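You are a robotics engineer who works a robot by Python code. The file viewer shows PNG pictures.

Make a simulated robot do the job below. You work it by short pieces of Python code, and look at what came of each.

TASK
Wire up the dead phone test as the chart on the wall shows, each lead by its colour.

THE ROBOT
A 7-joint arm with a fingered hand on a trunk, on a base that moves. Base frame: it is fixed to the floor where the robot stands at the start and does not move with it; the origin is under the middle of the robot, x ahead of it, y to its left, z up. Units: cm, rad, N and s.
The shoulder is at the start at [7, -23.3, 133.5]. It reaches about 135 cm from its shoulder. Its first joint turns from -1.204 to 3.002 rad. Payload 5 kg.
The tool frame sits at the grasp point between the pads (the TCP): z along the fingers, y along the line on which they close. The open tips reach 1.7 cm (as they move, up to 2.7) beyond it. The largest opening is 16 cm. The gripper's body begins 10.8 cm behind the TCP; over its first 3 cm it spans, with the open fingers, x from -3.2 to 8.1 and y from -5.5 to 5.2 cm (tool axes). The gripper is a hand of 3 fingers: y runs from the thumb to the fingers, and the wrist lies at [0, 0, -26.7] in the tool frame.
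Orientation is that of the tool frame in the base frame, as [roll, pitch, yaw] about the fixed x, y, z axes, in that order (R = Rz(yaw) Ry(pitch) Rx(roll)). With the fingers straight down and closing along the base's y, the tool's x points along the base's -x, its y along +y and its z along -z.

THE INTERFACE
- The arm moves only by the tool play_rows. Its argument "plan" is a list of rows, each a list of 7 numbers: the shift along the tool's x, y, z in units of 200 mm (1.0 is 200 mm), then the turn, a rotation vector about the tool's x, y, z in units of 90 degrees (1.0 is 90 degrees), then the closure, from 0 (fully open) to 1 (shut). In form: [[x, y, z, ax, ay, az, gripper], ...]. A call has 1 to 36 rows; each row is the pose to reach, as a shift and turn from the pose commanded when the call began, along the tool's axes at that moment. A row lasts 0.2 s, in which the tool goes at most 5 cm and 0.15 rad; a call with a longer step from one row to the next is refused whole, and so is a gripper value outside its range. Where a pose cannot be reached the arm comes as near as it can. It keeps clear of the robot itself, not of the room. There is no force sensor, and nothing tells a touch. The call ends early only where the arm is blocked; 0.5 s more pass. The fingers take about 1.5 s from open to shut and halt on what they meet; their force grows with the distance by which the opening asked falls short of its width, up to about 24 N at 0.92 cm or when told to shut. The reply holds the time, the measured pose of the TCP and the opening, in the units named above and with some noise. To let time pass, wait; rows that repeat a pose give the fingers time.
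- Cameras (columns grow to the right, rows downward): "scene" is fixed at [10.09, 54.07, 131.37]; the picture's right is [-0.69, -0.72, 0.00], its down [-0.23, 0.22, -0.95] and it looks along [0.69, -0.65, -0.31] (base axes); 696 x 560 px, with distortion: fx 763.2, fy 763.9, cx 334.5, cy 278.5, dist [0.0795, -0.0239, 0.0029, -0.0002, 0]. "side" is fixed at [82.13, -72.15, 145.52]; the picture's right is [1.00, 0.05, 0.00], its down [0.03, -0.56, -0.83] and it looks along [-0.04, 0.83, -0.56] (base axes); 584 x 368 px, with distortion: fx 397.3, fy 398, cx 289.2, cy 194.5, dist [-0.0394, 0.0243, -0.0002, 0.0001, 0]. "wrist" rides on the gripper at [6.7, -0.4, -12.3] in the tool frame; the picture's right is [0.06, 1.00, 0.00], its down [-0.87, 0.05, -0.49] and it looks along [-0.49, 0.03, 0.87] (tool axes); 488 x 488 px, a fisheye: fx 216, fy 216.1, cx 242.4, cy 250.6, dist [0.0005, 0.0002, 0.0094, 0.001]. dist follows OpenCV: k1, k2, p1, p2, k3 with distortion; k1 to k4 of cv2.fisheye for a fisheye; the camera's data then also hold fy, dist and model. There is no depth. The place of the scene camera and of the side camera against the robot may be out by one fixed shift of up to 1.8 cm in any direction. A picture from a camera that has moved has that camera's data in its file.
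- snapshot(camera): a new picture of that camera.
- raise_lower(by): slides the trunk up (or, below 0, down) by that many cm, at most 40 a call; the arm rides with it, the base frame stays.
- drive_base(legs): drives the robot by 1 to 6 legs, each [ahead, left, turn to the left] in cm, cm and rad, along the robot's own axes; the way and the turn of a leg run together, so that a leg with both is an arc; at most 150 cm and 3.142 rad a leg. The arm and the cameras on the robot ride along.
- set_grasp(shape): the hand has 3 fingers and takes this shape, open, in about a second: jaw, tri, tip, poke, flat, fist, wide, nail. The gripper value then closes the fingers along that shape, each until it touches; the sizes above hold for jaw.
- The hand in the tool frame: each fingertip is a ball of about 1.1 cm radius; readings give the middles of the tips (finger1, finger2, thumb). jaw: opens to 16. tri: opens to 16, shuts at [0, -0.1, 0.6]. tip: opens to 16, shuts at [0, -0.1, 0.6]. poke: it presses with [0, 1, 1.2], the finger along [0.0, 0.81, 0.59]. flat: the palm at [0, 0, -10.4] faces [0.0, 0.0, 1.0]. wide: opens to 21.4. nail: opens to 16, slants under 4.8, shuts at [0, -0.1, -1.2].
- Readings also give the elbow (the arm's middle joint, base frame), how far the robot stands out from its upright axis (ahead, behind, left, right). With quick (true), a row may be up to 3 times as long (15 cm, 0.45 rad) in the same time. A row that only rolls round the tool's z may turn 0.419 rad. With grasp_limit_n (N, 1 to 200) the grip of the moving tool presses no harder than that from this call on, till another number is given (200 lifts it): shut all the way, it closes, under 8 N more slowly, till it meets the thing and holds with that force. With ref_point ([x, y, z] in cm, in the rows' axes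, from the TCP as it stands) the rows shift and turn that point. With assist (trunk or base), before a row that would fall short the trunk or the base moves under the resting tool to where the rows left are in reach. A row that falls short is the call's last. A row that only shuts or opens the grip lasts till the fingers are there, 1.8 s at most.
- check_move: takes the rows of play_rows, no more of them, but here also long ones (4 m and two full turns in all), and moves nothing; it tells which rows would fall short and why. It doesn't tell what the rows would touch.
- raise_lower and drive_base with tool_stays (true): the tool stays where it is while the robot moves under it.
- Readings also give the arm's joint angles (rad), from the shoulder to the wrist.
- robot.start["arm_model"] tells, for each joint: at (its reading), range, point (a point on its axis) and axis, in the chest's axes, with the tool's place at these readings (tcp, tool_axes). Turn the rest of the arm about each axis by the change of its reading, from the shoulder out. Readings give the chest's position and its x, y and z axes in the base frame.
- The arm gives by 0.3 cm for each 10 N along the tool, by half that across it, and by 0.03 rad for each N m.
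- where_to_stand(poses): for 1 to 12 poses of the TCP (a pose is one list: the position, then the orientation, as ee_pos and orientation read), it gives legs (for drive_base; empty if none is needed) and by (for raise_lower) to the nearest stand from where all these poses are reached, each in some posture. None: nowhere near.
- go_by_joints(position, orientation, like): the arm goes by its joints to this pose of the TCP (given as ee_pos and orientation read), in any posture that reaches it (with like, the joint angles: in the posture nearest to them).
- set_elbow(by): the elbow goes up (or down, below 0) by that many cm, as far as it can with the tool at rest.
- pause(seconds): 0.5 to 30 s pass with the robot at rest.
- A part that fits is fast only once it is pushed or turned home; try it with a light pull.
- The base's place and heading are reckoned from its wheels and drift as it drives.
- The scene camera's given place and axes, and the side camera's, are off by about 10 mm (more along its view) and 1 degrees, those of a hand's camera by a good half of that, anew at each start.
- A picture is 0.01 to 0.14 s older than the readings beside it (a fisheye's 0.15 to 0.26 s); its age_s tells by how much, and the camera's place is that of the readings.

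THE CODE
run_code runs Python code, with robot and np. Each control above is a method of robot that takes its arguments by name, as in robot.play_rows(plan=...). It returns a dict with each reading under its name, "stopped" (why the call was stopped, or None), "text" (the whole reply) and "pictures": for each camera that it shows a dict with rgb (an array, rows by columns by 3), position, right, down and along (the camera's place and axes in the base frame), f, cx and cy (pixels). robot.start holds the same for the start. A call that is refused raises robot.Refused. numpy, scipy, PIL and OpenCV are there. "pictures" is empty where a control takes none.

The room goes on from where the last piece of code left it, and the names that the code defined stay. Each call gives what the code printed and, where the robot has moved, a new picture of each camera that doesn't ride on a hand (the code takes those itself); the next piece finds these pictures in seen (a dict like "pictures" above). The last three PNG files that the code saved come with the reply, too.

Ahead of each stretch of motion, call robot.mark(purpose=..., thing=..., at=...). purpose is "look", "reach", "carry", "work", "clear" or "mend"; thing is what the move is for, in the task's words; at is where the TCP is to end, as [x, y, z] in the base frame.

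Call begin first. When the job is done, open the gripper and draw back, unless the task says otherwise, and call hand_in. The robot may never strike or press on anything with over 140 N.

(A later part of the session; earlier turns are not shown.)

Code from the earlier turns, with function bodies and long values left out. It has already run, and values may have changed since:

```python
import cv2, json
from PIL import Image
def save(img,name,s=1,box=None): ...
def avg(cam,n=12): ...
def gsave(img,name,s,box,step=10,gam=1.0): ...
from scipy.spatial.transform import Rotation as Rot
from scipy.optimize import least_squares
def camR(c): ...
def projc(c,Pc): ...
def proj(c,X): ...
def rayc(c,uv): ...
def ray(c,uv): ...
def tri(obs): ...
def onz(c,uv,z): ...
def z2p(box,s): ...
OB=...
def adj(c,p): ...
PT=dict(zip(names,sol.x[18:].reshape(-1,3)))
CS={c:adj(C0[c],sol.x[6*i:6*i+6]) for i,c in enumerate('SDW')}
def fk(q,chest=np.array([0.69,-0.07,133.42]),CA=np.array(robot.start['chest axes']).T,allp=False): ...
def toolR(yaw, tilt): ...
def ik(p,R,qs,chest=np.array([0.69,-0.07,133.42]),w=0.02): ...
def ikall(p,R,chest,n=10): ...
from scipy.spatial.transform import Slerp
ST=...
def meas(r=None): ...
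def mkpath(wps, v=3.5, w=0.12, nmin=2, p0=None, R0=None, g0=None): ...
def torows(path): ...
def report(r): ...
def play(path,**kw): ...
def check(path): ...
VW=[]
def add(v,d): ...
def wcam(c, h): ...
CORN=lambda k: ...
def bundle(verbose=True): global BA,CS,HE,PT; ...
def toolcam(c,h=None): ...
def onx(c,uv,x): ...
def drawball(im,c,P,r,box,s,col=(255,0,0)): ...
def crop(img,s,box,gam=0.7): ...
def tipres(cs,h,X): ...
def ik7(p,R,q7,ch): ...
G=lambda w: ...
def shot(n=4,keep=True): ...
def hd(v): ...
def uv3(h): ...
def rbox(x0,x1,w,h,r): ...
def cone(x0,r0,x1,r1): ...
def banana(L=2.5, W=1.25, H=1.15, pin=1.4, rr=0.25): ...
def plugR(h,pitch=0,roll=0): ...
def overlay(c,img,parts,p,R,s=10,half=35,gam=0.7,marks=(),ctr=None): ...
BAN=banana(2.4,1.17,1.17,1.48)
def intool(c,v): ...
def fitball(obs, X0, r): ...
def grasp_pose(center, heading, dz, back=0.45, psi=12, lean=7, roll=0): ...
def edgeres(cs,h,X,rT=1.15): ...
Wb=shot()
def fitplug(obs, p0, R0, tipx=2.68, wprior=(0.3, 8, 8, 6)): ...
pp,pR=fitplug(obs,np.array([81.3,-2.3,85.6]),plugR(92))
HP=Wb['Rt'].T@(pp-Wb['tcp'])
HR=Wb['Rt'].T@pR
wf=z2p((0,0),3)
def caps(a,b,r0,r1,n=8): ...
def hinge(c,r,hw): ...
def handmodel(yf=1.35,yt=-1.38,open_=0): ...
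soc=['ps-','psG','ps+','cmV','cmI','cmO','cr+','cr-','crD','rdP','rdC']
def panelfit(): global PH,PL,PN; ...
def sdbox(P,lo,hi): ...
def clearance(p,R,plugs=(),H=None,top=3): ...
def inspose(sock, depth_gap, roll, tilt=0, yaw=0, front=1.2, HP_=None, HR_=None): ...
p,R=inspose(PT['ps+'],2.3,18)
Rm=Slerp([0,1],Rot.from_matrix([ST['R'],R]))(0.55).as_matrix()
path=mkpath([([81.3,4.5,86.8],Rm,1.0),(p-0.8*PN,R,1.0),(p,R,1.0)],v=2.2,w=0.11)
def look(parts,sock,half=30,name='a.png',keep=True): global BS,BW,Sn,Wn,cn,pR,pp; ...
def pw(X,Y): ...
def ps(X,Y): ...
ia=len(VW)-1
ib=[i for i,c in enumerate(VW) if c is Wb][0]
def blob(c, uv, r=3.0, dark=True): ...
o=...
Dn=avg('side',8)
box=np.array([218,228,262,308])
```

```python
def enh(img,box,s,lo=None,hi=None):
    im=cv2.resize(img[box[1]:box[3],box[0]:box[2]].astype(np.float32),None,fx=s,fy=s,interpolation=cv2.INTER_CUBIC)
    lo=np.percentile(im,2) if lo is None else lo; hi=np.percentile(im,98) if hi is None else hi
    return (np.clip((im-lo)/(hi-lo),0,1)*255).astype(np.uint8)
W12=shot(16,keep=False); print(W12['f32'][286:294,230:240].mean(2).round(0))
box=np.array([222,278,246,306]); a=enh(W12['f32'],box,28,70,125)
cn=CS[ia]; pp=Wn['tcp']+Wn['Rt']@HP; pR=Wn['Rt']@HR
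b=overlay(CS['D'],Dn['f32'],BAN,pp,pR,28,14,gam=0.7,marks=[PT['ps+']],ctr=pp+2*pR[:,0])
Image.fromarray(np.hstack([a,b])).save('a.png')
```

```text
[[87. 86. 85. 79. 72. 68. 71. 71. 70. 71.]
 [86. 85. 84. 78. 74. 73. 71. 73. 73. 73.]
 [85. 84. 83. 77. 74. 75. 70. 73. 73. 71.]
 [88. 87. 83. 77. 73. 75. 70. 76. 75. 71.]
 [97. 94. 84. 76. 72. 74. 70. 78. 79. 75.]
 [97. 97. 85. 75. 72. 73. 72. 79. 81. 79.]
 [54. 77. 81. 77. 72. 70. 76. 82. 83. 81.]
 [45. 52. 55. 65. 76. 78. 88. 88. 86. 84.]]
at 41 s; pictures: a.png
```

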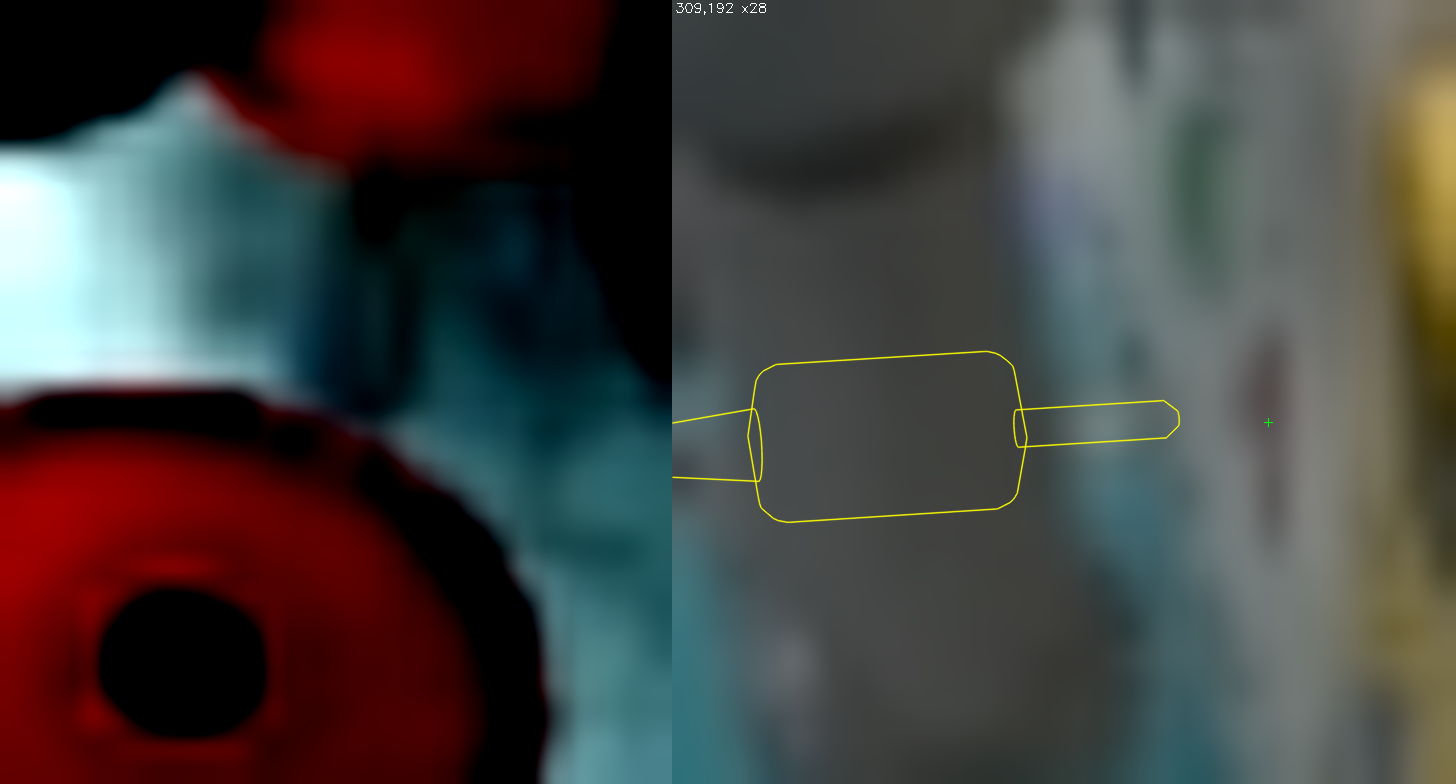

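```python
tc=toolcam(Wn)
F3=np.array([[2.62,0,0],[1.1,0,0.5],[-1.15,-0.45,-0.5]])
tgt=proj(toolcam(Wb),F3@HR.T+HP)+[[2.05,-1.3],[1.4,-1.9],[-0.3,-2.5]]; tgt[0]=[234.36,292.3]
def refit(F3,tgt,sig=(0.06,0.2,0.25,5,5,5)):
    global HP,HR
    tc=toolcam(Wn)
    def pose(v): return HP+HR@v[:3],HR@Rot.from_rotvec(np.radians(v[3:])).as_matrix()
    def res(v):
        p,R=pose(v); return np.r_[((proj(tc,np.array(F3)@R.T+p)-tgt)/0.35).ravel(),v/np.array(sig)]
    s=least_squares(res,np.zeros(6)); HP,HR=pose(s.x); print('change',s.x,'res',s.fun[:-6].round(1),'HP',HP,HR[:,0])
refit(F3,tgt)
def pnp(c,o):
    # camera pose refined on known points
    c0=wcam(c,HE)
    def res(v):
        q=adj(c0,v); return np.r_[np.concatenate([(proj(q,PT[k])[0]-uv)/0.25 for k,uv in o.items()]),v[:3]/0.07,v[3:]/0.002]
    s=least_squares(res,np.zeros(6)); q=adj(c0,s.x); R=Rot.from_rotvec(s.x[3:]).as_matrix(); Rt=R@c['Rt']; tcp=q['position']+R@(c['tcp']-c0['position'])
    print('pnp shift',tcp-c['tcp'],'res',s.fun[:-6].round(1)); return tcp,Rt
def tiprel(tcp,Rt,sock,tipx=2.68):
    F=np.array([PN,PL,[0,0,1]]); t=tcp+Rt@(HP+HR@[tipx,0,0]); d=F@(Rt@HR[:,0]); rel=F@(t-sock)
    print('tip rel (in,left,up)',rel,'yaw %.1f tilt %.1f'%(np.degrees(np.arctan2(d[1],d[0])),np.degrees(np.arcsin(d[2])))); return rel
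tcp,Rt=pnp(Wn,{k:OB[k][ia] for k in ['ps+','cmV','cmO','cr+']}); rel=tiprel(tcp,Rt,PT['ps+'])
print(clearance(*inspose(PT['ps+'],0,18),top=4)); print(clearance(*inspose(PT['ps+'],0,18,tilt=2),top=4))
```

```text
change [-0.037  0.021 -0.194  0.216 -1.666  2.816] res [-0.   0.2 -0.1 -0.7  0.1  0.7] HP [-1.081 -0.071  0.151] [-0.991 -0.077  0.111]
pnp shift [-0.014  0.077 -0.025] res [-0.  -0.6  0.2  0.  -0.1 -0.1  0.1  0.6]
tip rel (in,left,up) [-0.869  0.355 -0.048] yaw 2.3 tilt 2.5
[(-0.06, 'Fdist', 'ps'), (0.05, 'Fmid', 'ps'), (0.29, 'Fmid', 'knR'), (0.37, 'Fmid', 'knL')]
[(-0.0, 'Fdist', 'ps'), (0.13, 'Fmid', 'ps'), (0.34, 'Fmid', 'knR'), (0.42, 'Fmid', 'knL')]
at 41 s; pictures: none, as the robot has not moved
```

```python
def goal(tcp,Rt,sock,relgoal,yaw=None,tilt=None,tipx=2.68):
    # commanded pose that takes the tip from its measured place to relgoal (in,left,up)
    F=np.array([PN,PL,[0,0,1]]); tt=HP+HR@[tipx,0,0]; d=F@(Rt@HR[:,0]); y0=np.degrees(np.arctan2(d[1],d[0])); t0=np.degrees(np.arcsin(d[2]))
    dR=Rot.from_rotvec(np.radians(0 if yaw is None else yaw-y0)*np.array([0,0,1])).as_matrix()@Rot.from_rotvec(-np.radians(0 if tilt is None else tilt-t0)*PL).as_matrix()
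    want=np.array(sock)+F.T@np.array(relgoal)-dR@Rt@tt
    return ST['p']+(want-tcp),dR@ST['R']
v=np.array([PN,PL,[0,0,1]])@(PT['ps+']-cn['position']); v/=v[0]; print('sight',v)
p,R=goal(tcp,Rt,PT['ps+'],-0.28*v,yaw=1.2,tilt=2.5); print(p-ST['p'])
robot.mark(purpose='carry',thing='red lead, first plug, to the supply +',at=[float(x) for x in p])
r=play(mkpath([(p,R,1.0)],v=0.5))
look(BAN,PT['ps+'])
```

```text
sight [ 1.     0.314 -0.741]
[ 0.636 -0.276  0.253]
stopped None | t 42.0 | pos [85.09  8.81 86.55] err [-0.054 -0.047  0.179] roterr deg [0.296 0.019 0.237] | open 0.35
  tips [[1.54, 0.98, -1.28], [-1.56, 1.28, -1.13], [0.01, -1.32, -1.34]] q [1.553, 0.339, -1.815, 1.508, -0.983, 0.024, 0.93] elbow [61.25, -38.35, 131.55]
tcp [85.071  8.715 86.465] boxes [201 244 273 316] [134 348 182 396]
at 42 s; pictures: scene, side, a.png, o.png
```

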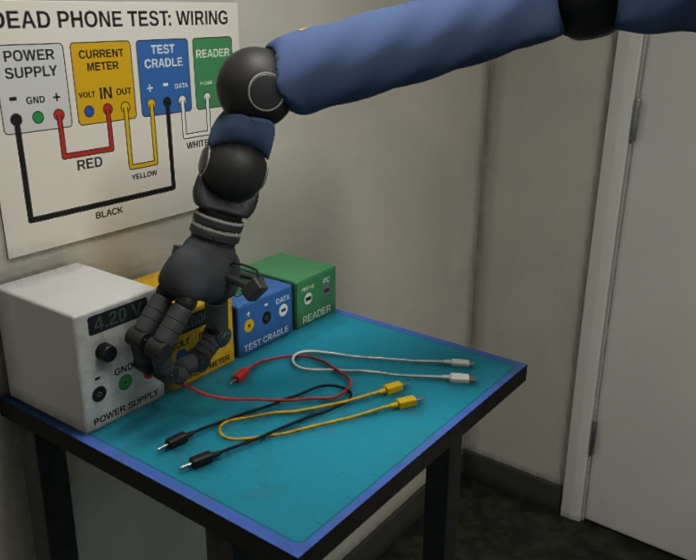

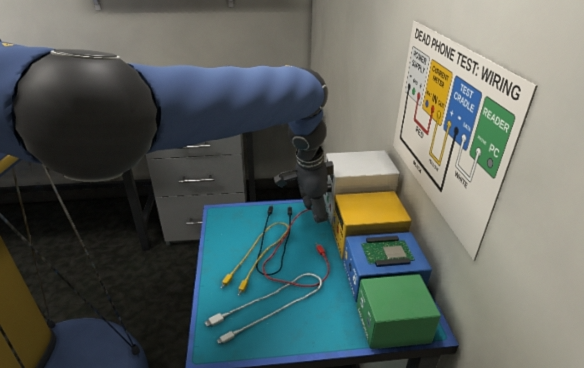

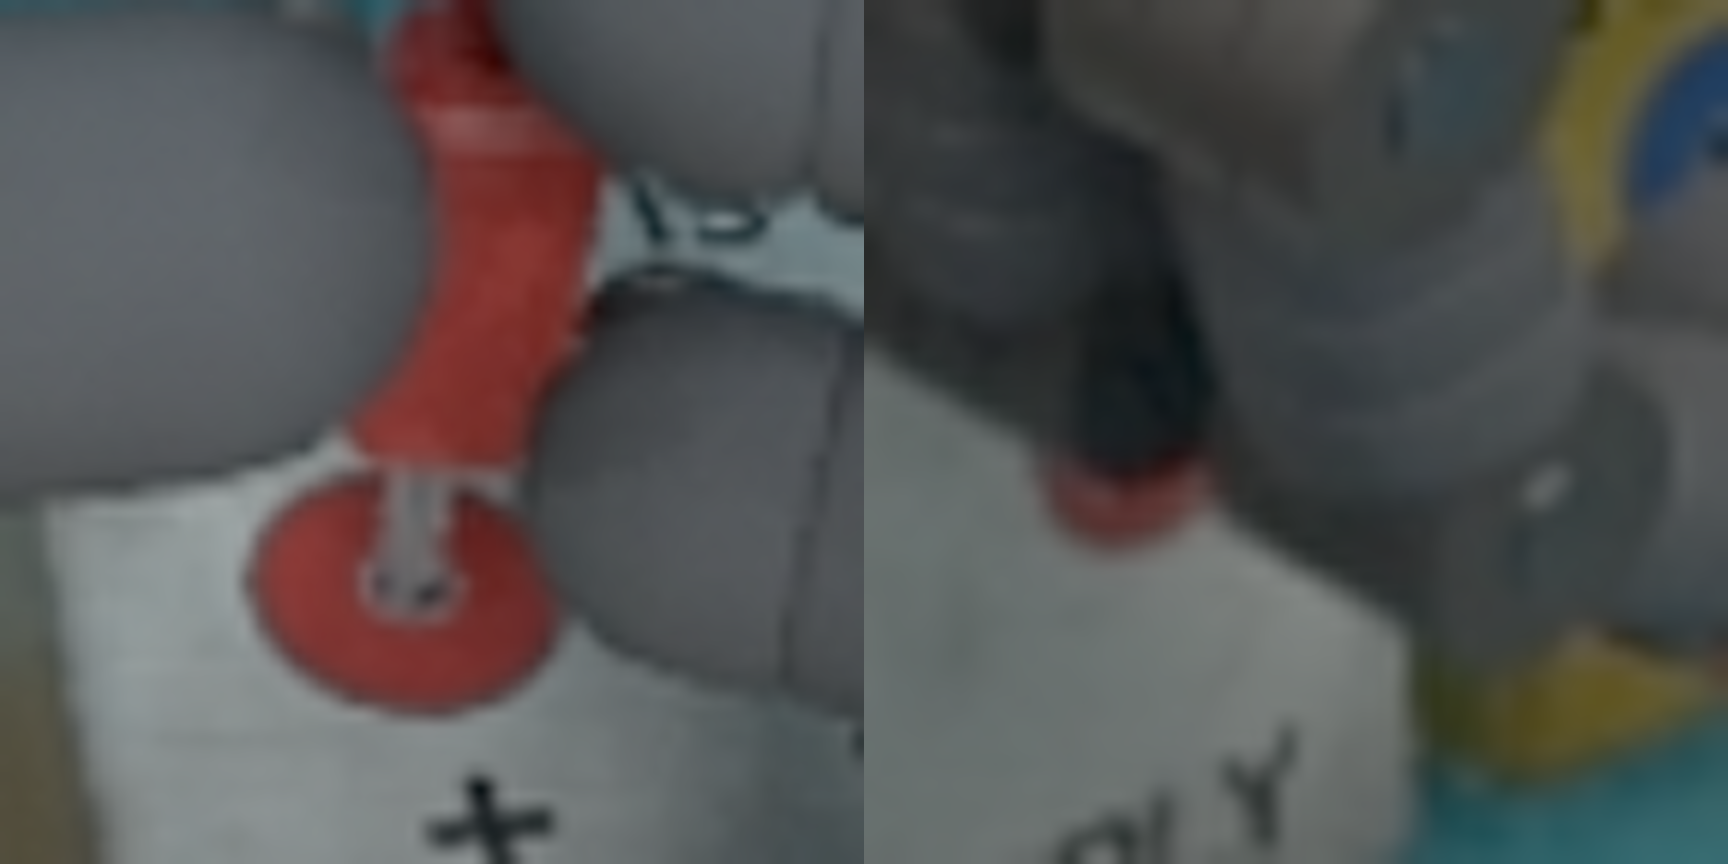

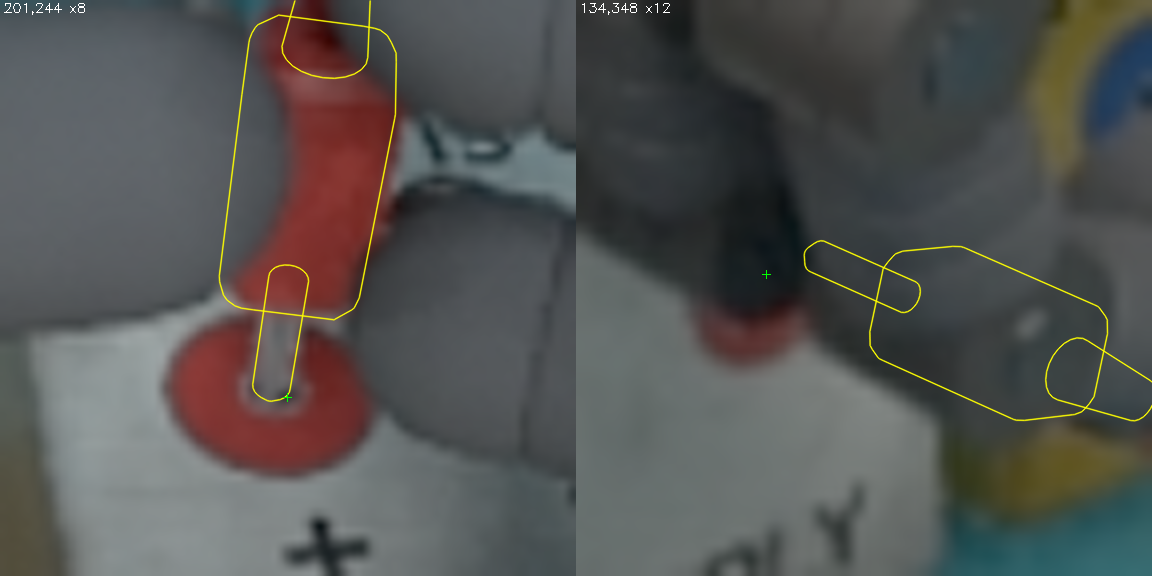

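```python
tcp,Rt=pnp(Wn,{'ps+':pw(412,585),'cr+':blob(Wn,proj(cn,PT['cr+'])[0]+[-1,-1],2.4)}); rel=tiprel(tcp,Rt,PT['ps+'])
p1,R=goal(tcp,Rt,PT['ps+'],[0.1,0.0,-0.03]); p2,R=goal(tcp,Rt,PT['ps+'],[0.6,0.0,-0.02]); print(p1-ST['p'],p2-ST['p'])
robot.mark(purpose='work',thing='red lead, first plug, into the supply +',at=[float(x) for x in p2+0.9*PN])
p0=ST['p'].copy()
r=play([((p0+p1)/2,R,1.0),(p1,R,1.0),((p1+p2)/2,R,1.0),(p2,R,1.0)])
look(BAN,PT['ps+'])
```

```text
pnp shift [ 0.091  0.154 -0.004] res [ 0.   0.4  0.7 -0.3]
tip rel (in,left,up) [-0.242 -0.145  0.236] yaw 1.5 tilt 2.5
[ 0.316  0.195 -0.266] [ 0.81   0.271 -0.256]
stopped None | t 43.3 | pos [85.95  9.21 86.26] err [-0.005  0.082  0.144] roterr deg [0.296 0.019 0.237] | open 0.35
  tips [[1.54, 0.98, -1.28], [-1.53, 1.39, -1.16], [0.01, -1.32, -1.34]] q [1.548, 0.326, -1.815, 1.478, -0.983, 0.033, 0.916] elbow [61.23, -37.89, 131.34]
tcp [85.986  9.13  86.08 ] boxes [201 241 273 313] [131 349 179 397]
at 43 s; pictures: scene, side, a.png, o.png
```

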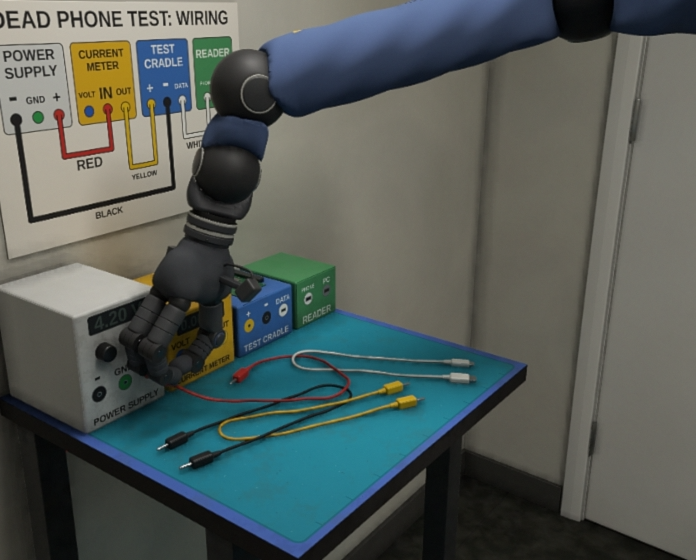

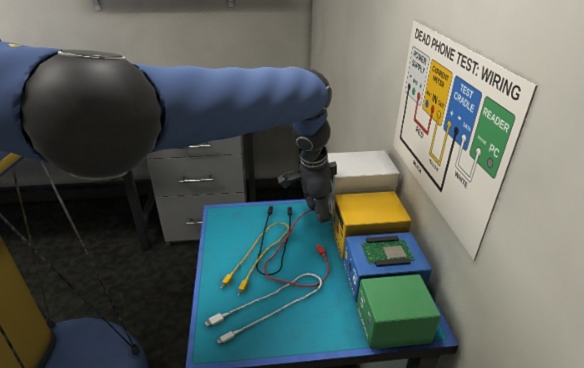

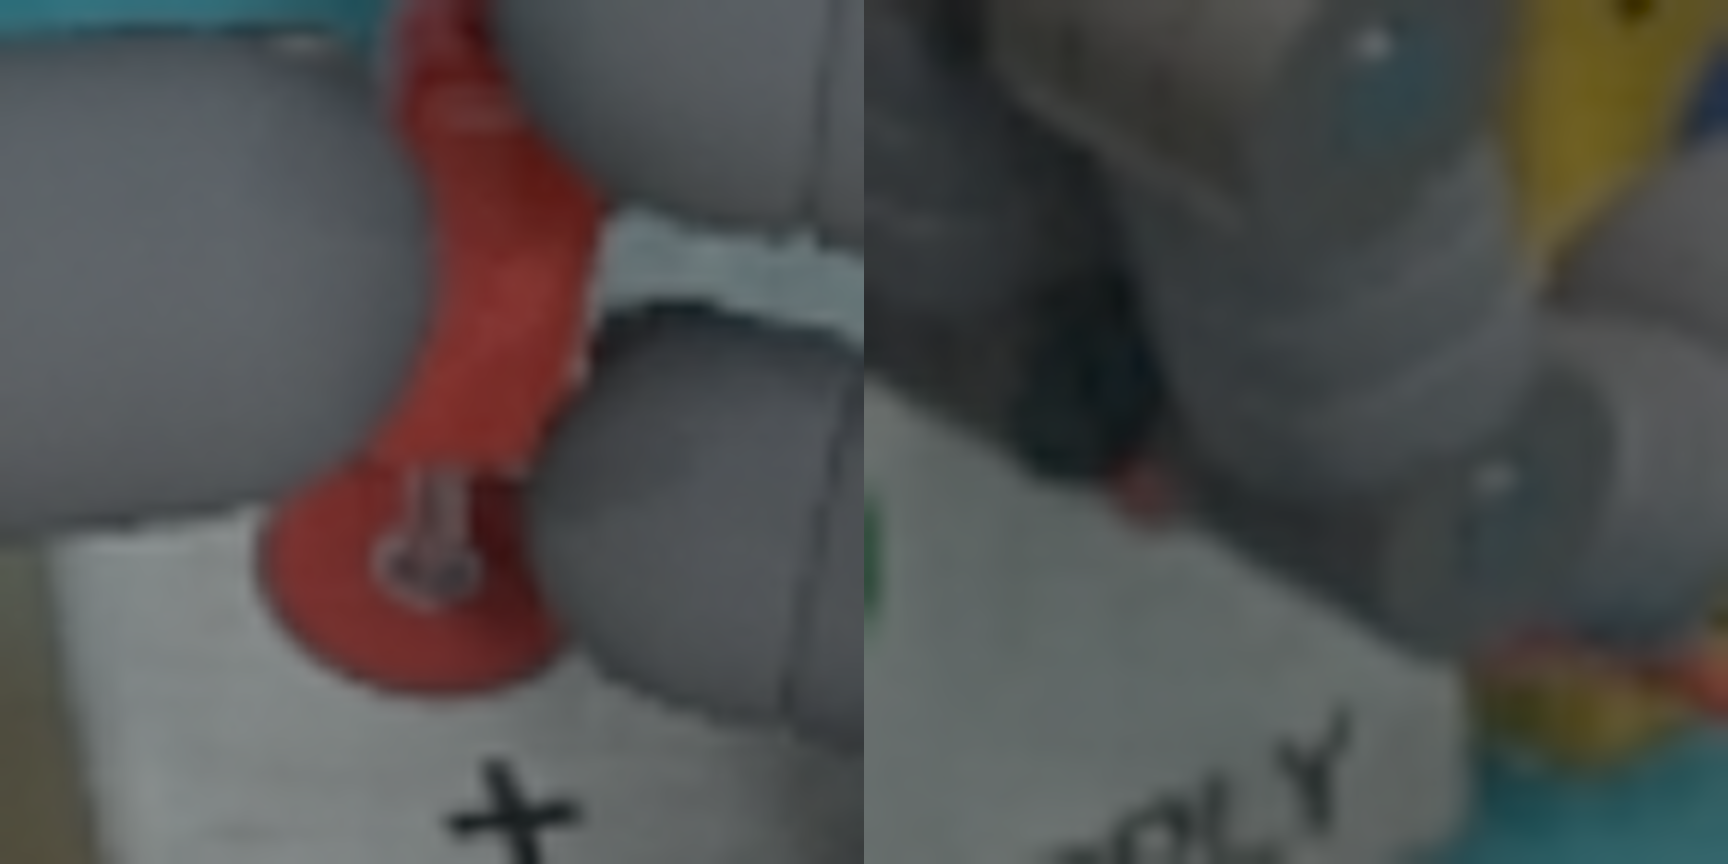

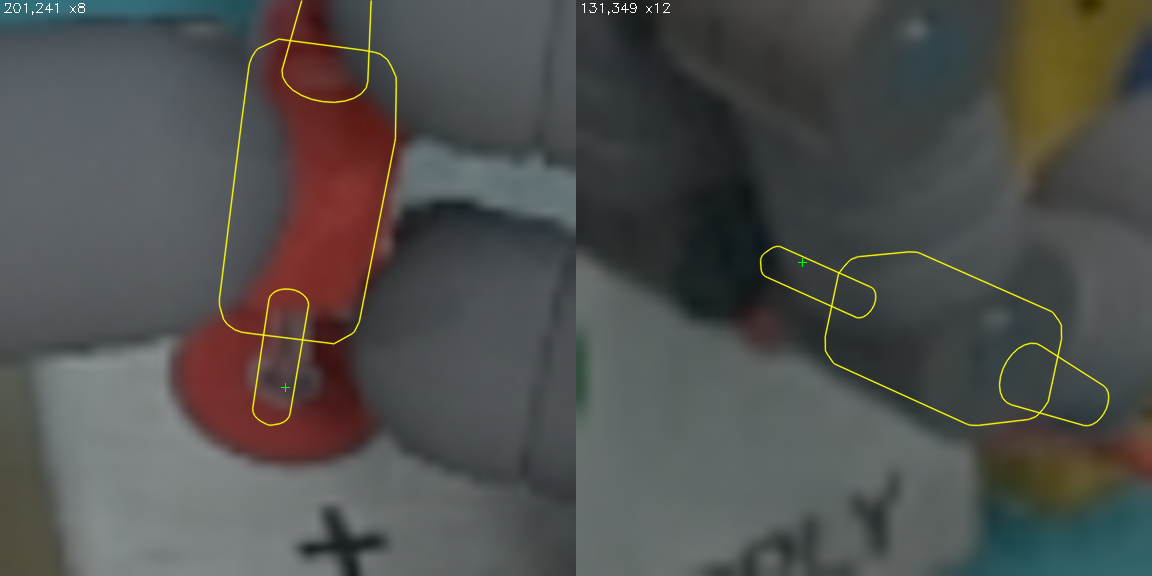

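```python
Wq=shot(12,keep=False); Sq=avg('scene',12); Dq=avg('side',12)
box=np.array([218,228,262,308]); Image.fromarray(np.hstack([crop(VW[-2]['f32'],14,box,0.55),crop(Wq['f32'],14,box,0.55)])).save('b.png')
Image.fromarray(overlay(CS['S'],Sq['f32'],BAN,pp,pR,16,35,gam=0.5,marks=[PT['ps+']],ctr=pp-1.5*PN)).save('a.png')
Image.fromarray(overlay(CS['D'],Dq['f32'],BAN,pp,pR,22,20,gam=0.6,marks=[PT['ps+']],ctr=pp)).save('c.png')
```

```text
at 43 s; pictures: b.png, a.png, c.png
```

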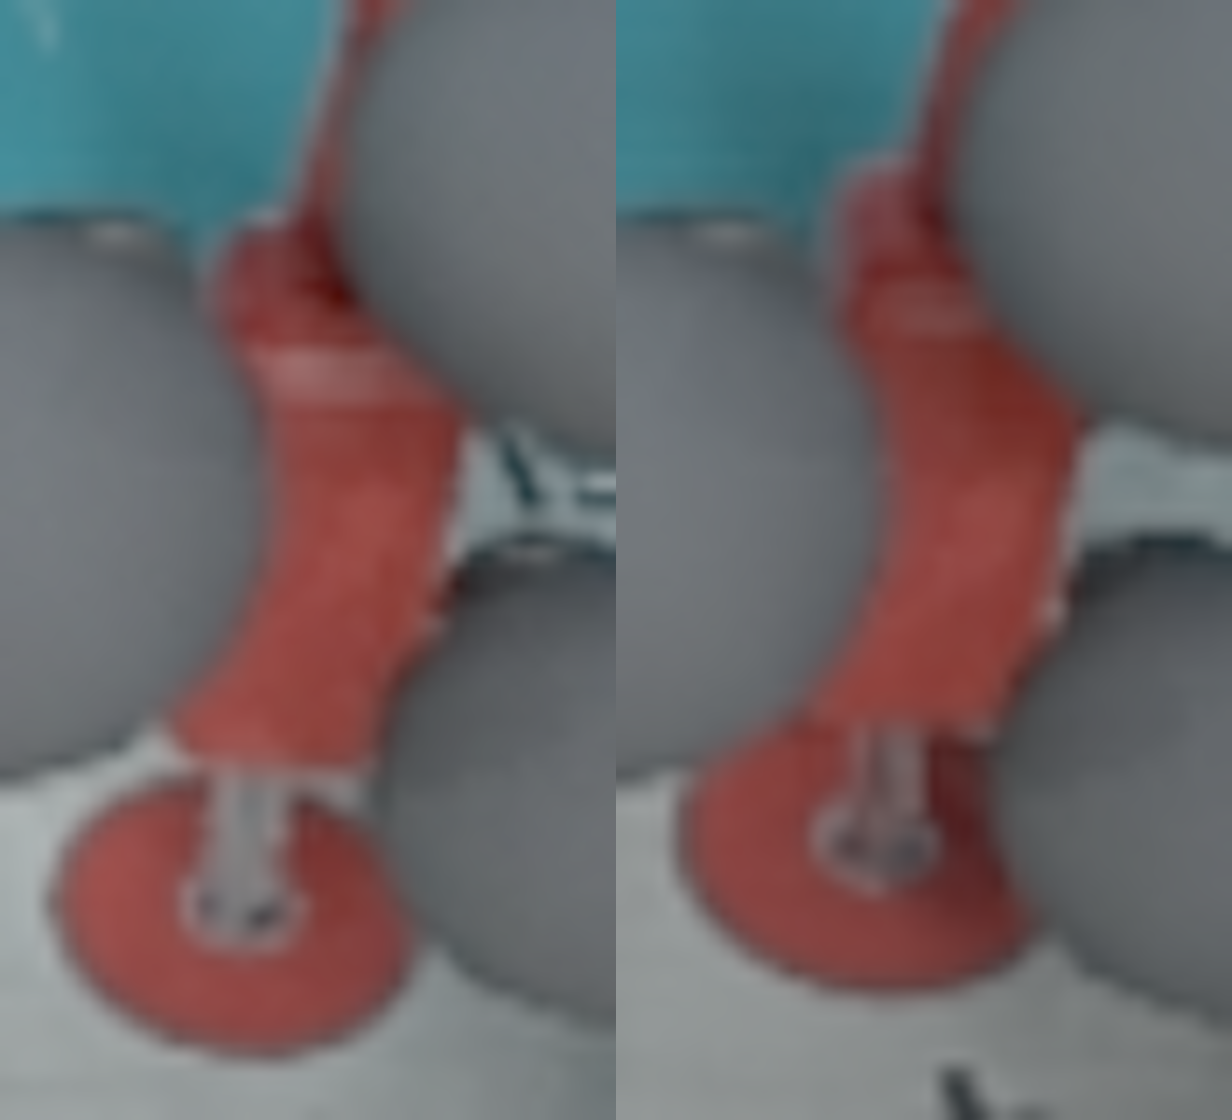

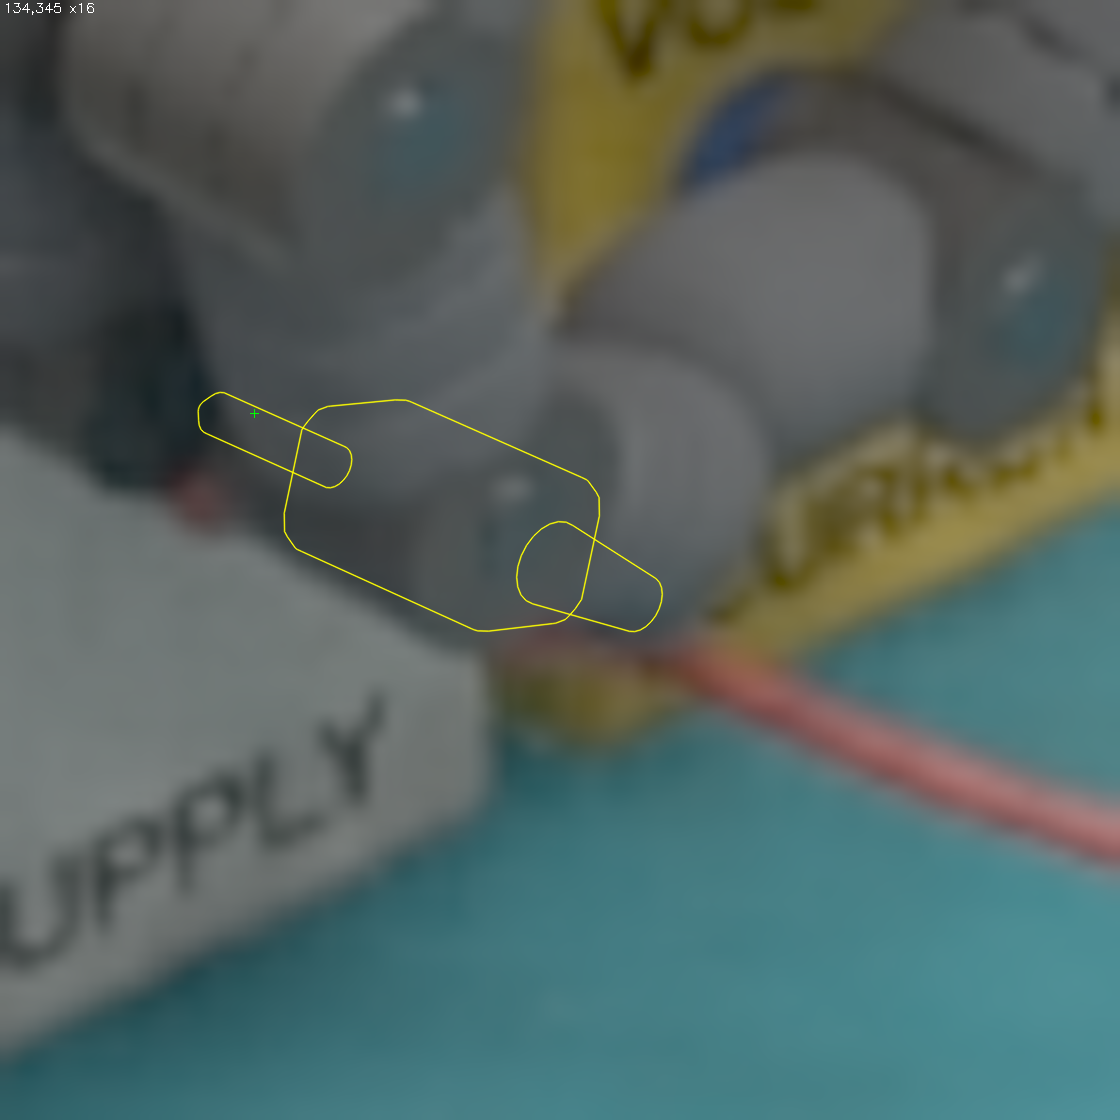

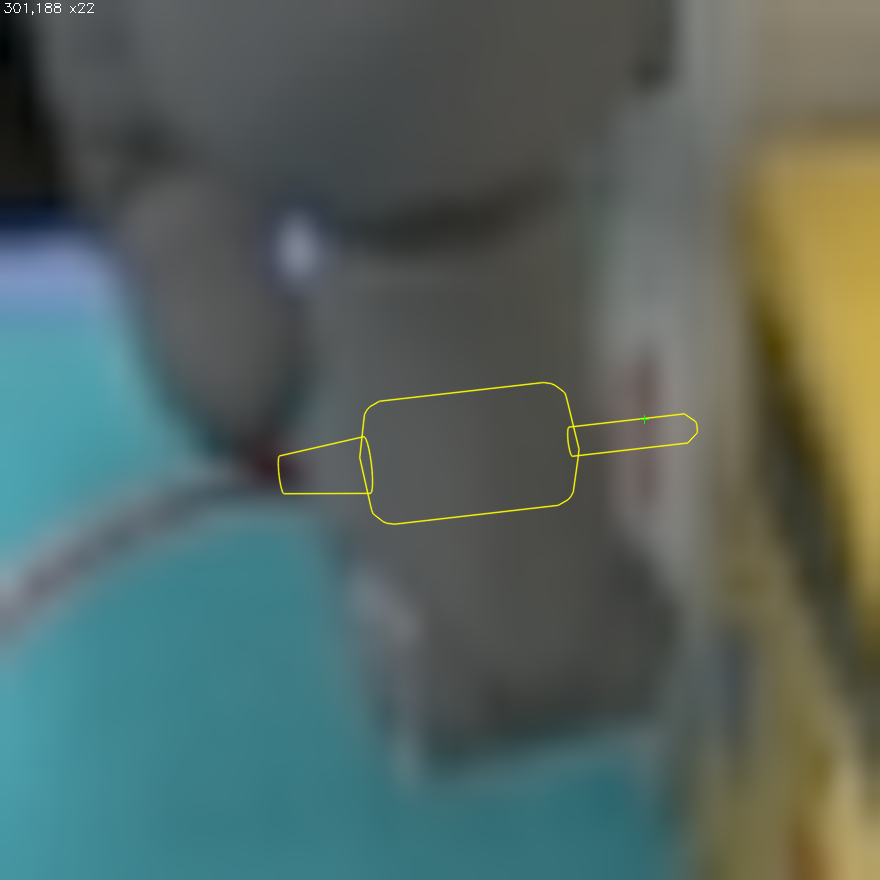

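```python
p0=ST['p'].copy(); R=ST['R']; up=np.array([0,0,1.0])
robot.mark(purpose='work',thing='red lead, first plug, into the supply +',at=[float(x) for x in p0+0.8*PN])
r=play([(p0+0.05*up,R,1.0),(p0+0.1*up+0.15*PN,R,1.0),(p0+0.1*up+0.33*PN,R,1.0),(p0+0.1*up+0.5*PN,R,1.0)],grasp_limit_n=18)
look(BAN,PT['ps+'])
```

```text
stopped None | t 44.7 | pos [86.27  9.15 86.37] err [-0.179 -0.053  0.154] roterr deg [0.296 0.019 0.237] | open 0.1
  tips [[1.49, 0.63, -1.35], [-1.53, 1.39, -1.16], [-0.04, -1.23, -1.33]] q [1.55, 0.323, -1.815, 1.466, -0.984, 0.04, 0.909] elbow [61.58, -37.26, 131.6]
tcp [86.404  9.117 86.31 ] boxes [201 238 273 310] [130 348 178 396]
at 45 s; pictures: scene, side, a.png, o.png
```

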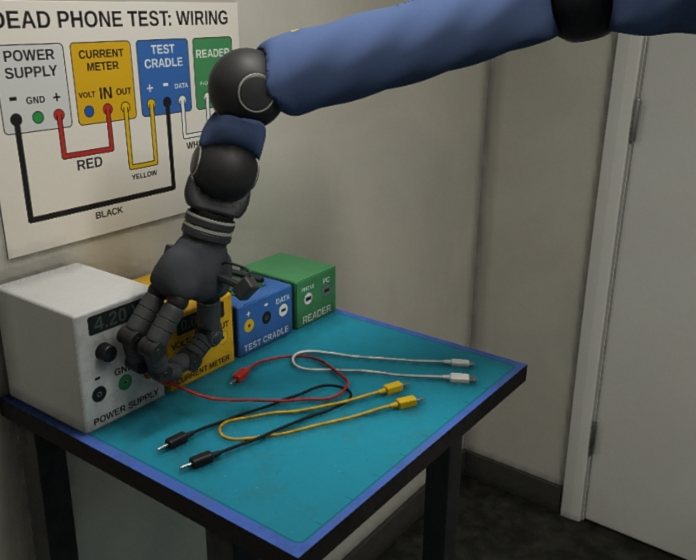

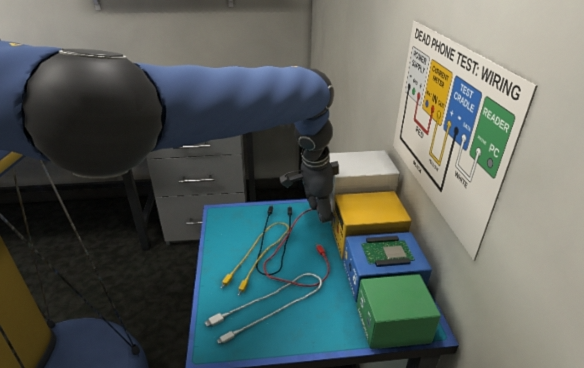

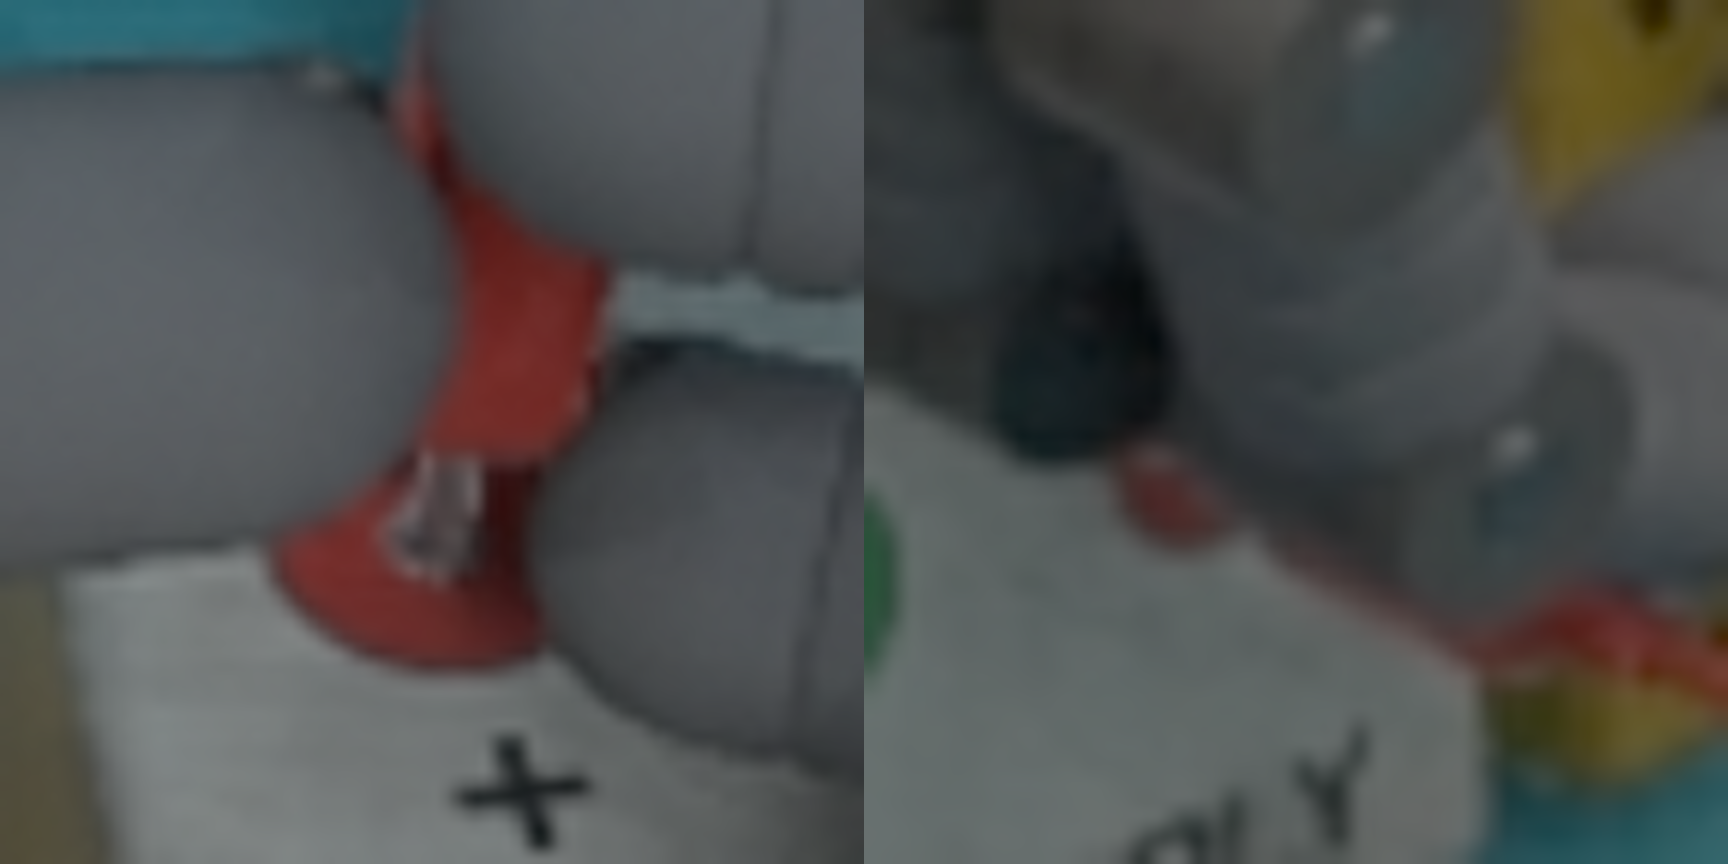

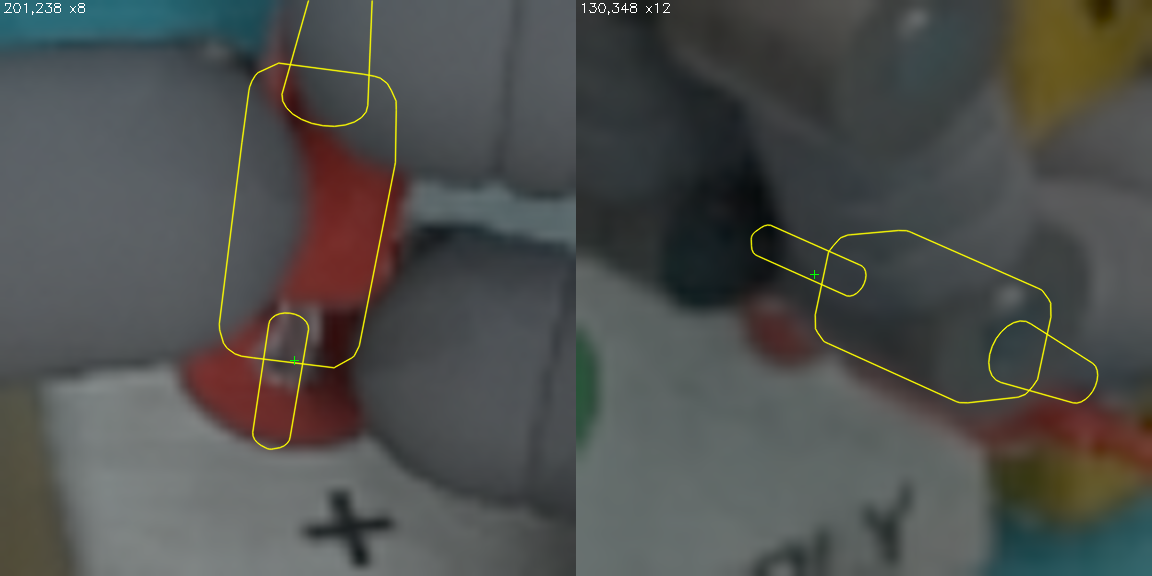

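```python
def deep(lean=30,back=0.65,skew=4,Ft=np.array([-1.5,1.5,-1.15]),Tt=np.array([0,-1.5,-1.35])):
    L=(Ft-Tt)/np.linalg.norm(Ft-Tt); upv=np.array([0,0,-1.0]); upv-=L*(upv@L); upv/=np.linalg.norm(upv); a=np.cross(L,upv)
    R=np.c_[a,L,upv]@Rot.from_euler('y',lean,degrees=True).as_matrix()@Rot.from_euler('z',skew,degrees=True).as_matrix()
    return (Ft+Tt)/2+R[:,0]*back,R
HP1,HR1=HP.copy(),HR.copy()
for lean in (20,30,35):
  for roll in (10,18):
    a,b=deep(lean); p,R=inspose(PT['ps+'],0,roll,HP_=a,HR_=b); print(lean,roll,b[:,0],clearance(p,R,top=4),'B rel',b.T@(np.array([1.5,0.8,-1.2])-a),'turn',np.degrees(Rot.from_matrix(R@ST['R'].T).magnitude()))
```

```text
20 10 [-0.86  -0.375  0.345] [(-0.44, 'Tmid', 'cm'), (-0.44, 'Tprox', 'cm'), (0.01, 'Tdist', 'cm'), (0.58, 'Fdist', 'ps')] B rel [-2.869 -0.133 -0.874] turn 22.37949761070818
20 18 [-0.86  -0.375  0.345] [(-0.44, 'Tmid', 'cm'), (-0.44, 'Tprox', 'cm'), (0.01, 'Tdist', 'cm'), (0.58, 'Fdist', 'ps')] B rel [-2.869 -0.133 -0.874] turn 20.393608001262333
30 10 [-0.791 -0.351  0.502] [(-0.32, 'Tmid', 'cm'), (0.16, 'Tdist', 'cm'), (0.33, 'Tprox', 'cm'), (0.58, 'Fdist', 'ps')] B rel [-2.684 -0.146 -1.243] turn 29.547916709106705
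30 18 [-0.791 -0.351  0.502] [(-0.32, 'Tmid', 'cm'), (0.16, 'Tdist', 'cm'), (0.33, 'Tprox', 'cm'), (0.58, 'Fdist', 'ps')] B rel [-2.684 -0.146 -1.243] turn 27.46864158282168
35 10 [-0.747 -0.334  0.575] [(-0.24, 'Tmid', 'cm'), (0.24, 'Tdist', 'cm'), (0.58, 'Fdist', 'ps'), (0.69, 'Tdist', 'ps')] B rel [-2.568 -0.154 -1.415] turn 33.668861620684666
35 18 [-0.747 -0.334  0.575] [(-0.24, 'Tmid', 'cm'), (0.24, 'Tdist', 'cm'), (0.58, 'Fdist', 'ps'), (0.68, 'Tdist', 'ps')] B rel [-2.568 -0.154 -1.415] turn 31.596123735299404
at 45 s; pictures: none, as the robot has not moved
```

```python
for skew in (8,10,12):
    a,b=deep(30,0.68,skew); p,R=inspose(PT['ps+'],0,15,HP_=a,HR_=b); print(skew,b[:,0],clearance(p,R,top=3),'T,F rel',b.T@(np.array([0,-1.5,-1.35])-a),b.T@(np.array([-1.5,1.5,-1.15])-a))
HP2,HR2=deep(30,0.68,11)
Rp=plugR(PH+0,8,18); cp=PT['ps+']-Rp[:,0]*2.23     # hanging plug
R2=Rp@HR2.T; p2=cp-R2@HP2
def plugclear(p,R,cp,Rp,H):
    out=[]
    for nm,(Q,r) in H.items():
        P=(Q@R.T+p-cp)@Rp
        out.append((round(float((sdbox(P,np.array([-1.05,-.43,-.43]),np.array([1.05,.43,.43]))-0.15-r).min()),2),nm,'body'))
        out.append((round(float((sdbox(P,np.array([-4.2,-.01,-.01]),np.array([-1,.01,.01]))-0.25-r).min()),2),nm,'cord'))
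    return sorted(out)[:2]
pa,Ra=Wn['tcp'],Wn['Rt']; sl=Slerp([0,1],Rot.from_matrix([Ra,R2])); piv=np.array([-0.75,0,-1.25])
for op in (0.9,1.2):
  H=handmodel(open_=op)
  for t in np.linspace(0,1,6):
    R=sl(t).as_matrix(); c=(1-t)*(pa+Ra@piv)+t*(p2+R2@piv); p=c-R@piv
    print(op,round(t,1),clearance(p,R,H=H,top=2),plugclear(p,R,cp,Rp,H))
```

```text
8 [-0.816 -0.286  0.503] [(0.0, 'Tmid', 'cm'), (0.47, 'Tdist', 'cm'), (0.5, 'Fdist', 'ps')] T,F rel [-0.914 -1.664 -0.   ] [-0.446  1.664 -0.   ]
10 [-0.827 -0.253  0.502] [(0.15, 'Tmid', 'cm'), (0.45, 'Fdist', 'ps'), (0.62, 'Tdist', 'cm')] T,F rel [-0.972 -1.655  0.   ] [-0.388  1.655  0.   ]
12 [-0.837 -0.219  0.501] [(0.29, 'Tmid', 'cm'), (0.4, 'Fdist', 'ps'), (0.76, 'Tdist', 'cm')] T,F rel [-1.029 -1.643 -0.   ] [-0.331  1.643 -0.   ]
0.9 0.0 [(0.53, 'Fmid', 'knL'), (0.59, 'Fdist', 'ps')] [(0.88, 'Fdist', 'body'), (0.98, 'Bdist', 'body')]
0.9 0.2 [(0.82, 'Fdist', 'ps'), (0.91, 'Fmid', 'knL')] [(0.77, 'Bdist', 'cord'), (0.77, 'Fdist', 'body')]
0.9 0.4 [(0.93, 'Tmid', 'cm'), (1.05, 'Fdist', 'ps')] [(0.5, 'Bdist', 'cord'), (0.69, 'Fdist', 'body')]
0.9 0.6 [(0.91, 'Tmid', 'cm'), (1.28, 'Fdist', 'ps')] [(0.4, 'Bdist', 'cord'), (0.66, 'Fdist', 'body')]
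0.9 0.8 [(0.92, 'Tmid', 'cm'), (1.39, 'Tdist', 'cm')] [(0.5, 'Bdist', 'cord'), (0.66, 'Tdist', 'body')]
0.9 1.0 [(0.95, 'Tmid', 'cm'), (1.44, 'Tdist', 'cm')] [(0.66, 'Tdist', 'body'), (0.69, 'Fdist', 'body')]
1.2 0.0 [(0.41, 'Fmid', 'knL'), (0.63, 'Fdist', 'ps')] [(1.15, 'Fdist', 'body'), (1.22, 'Bdist', 'body')]
1.2 0.2 [(0.83, 'Fmid', 'knL'), (0.87, 'Fdist', 'ps')] [(1.04, 'Bdist', 'cord'), (1.04, 'Fdist', 'body')]
1.2 0.4 [(0.89, 'Tmid', 'cm'), (1.1, 'Fdist', 'ps')] [(0.79, 'Bdist', 'cord'), (0.98, 'Fdist', 'body')]
1.2 0.6 [(0.86, 'Tmid', 'cm'), (1.3, 'Tdist', 'cm')] [(0.69, 'Bdist', 'cord'), (0.95, 'Fdist', 'body')]
1.2 0.8 [(0.86, 'Tmid', 'cm'), (1.33, 'Tdist', 'cm')] [(0.78, 'Bdist', 'cord'), (0.96, 'Fdist', 'body')]
1.2 1.0 [(0.89, 'Tmid', 'cm'), (1.37, 'Tdist', 'cm')] [(0.95, 'Tdist', 'body'), (0.97, 'Fdist', 'body')]
at 45 s; pictures: none, as the robot has not moved
```

```python
off=ST['p']-Wn['tcp']; off=np.array([0,0,-0.1])
p0,R0=ST['p'].copy(),ST['R'].copy()
robot.mark(purpose='mend',thing='red lead, first plug',at=[float(x) for x in p2])
path=[(p0-0.08*PN,R0,G(1.5)),(p0-0.12*PN,R0,G(2.3)),(p0-0.15*PN,R0,G(2.3))]
sl=Slerp([0,1],Rot.from_matrix([R0,R2]))
for t in (0.12,0.35,0.62,0.86,1.0):
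    R=sl(t).as_matrix(); c=(1-t)*(p0-0.15*PN+R0@piv)+t*(p2+off+R2@piv); path.append((c-R@piv,R,G(2.3)))
check(path); r=play(path)
HP,HR=HP2,HR2
look(BAN,PT['ps+']); gsave(Wn['f32'],'b.png',3,(0,0,488,488),step=20,gam=0.7)
```

```text
every row is in reach
fingertips at the last pose, as now bent (base frame): [[84.2, 9.3, 84.7], [86.3, 10.8, 86.5], [86.1, 8.0, 85.4]]
stopped None | t 48.0 | pos [86.34  9.53 84.46] err [-0.07   0.01   0.027] roterr deg [ 0.233 -0.013 -0.406] | open 2.11
  tips [[1.49, 2.17, -1.17], [-1.5, 2.22, -1.11], [0.01, -2.3, -1.29]] q [1.508, 0.403, -1.937, 1.761, -0.623, -0.621, 0.756] elbow [59.96, -42.14, 128.91]
tcp [86.476  9.473 84.531] boxes [197 247 269 319] [131 349 179 397]
at 48 s; pictures: scene, side, a.png, o.png, b.png
```

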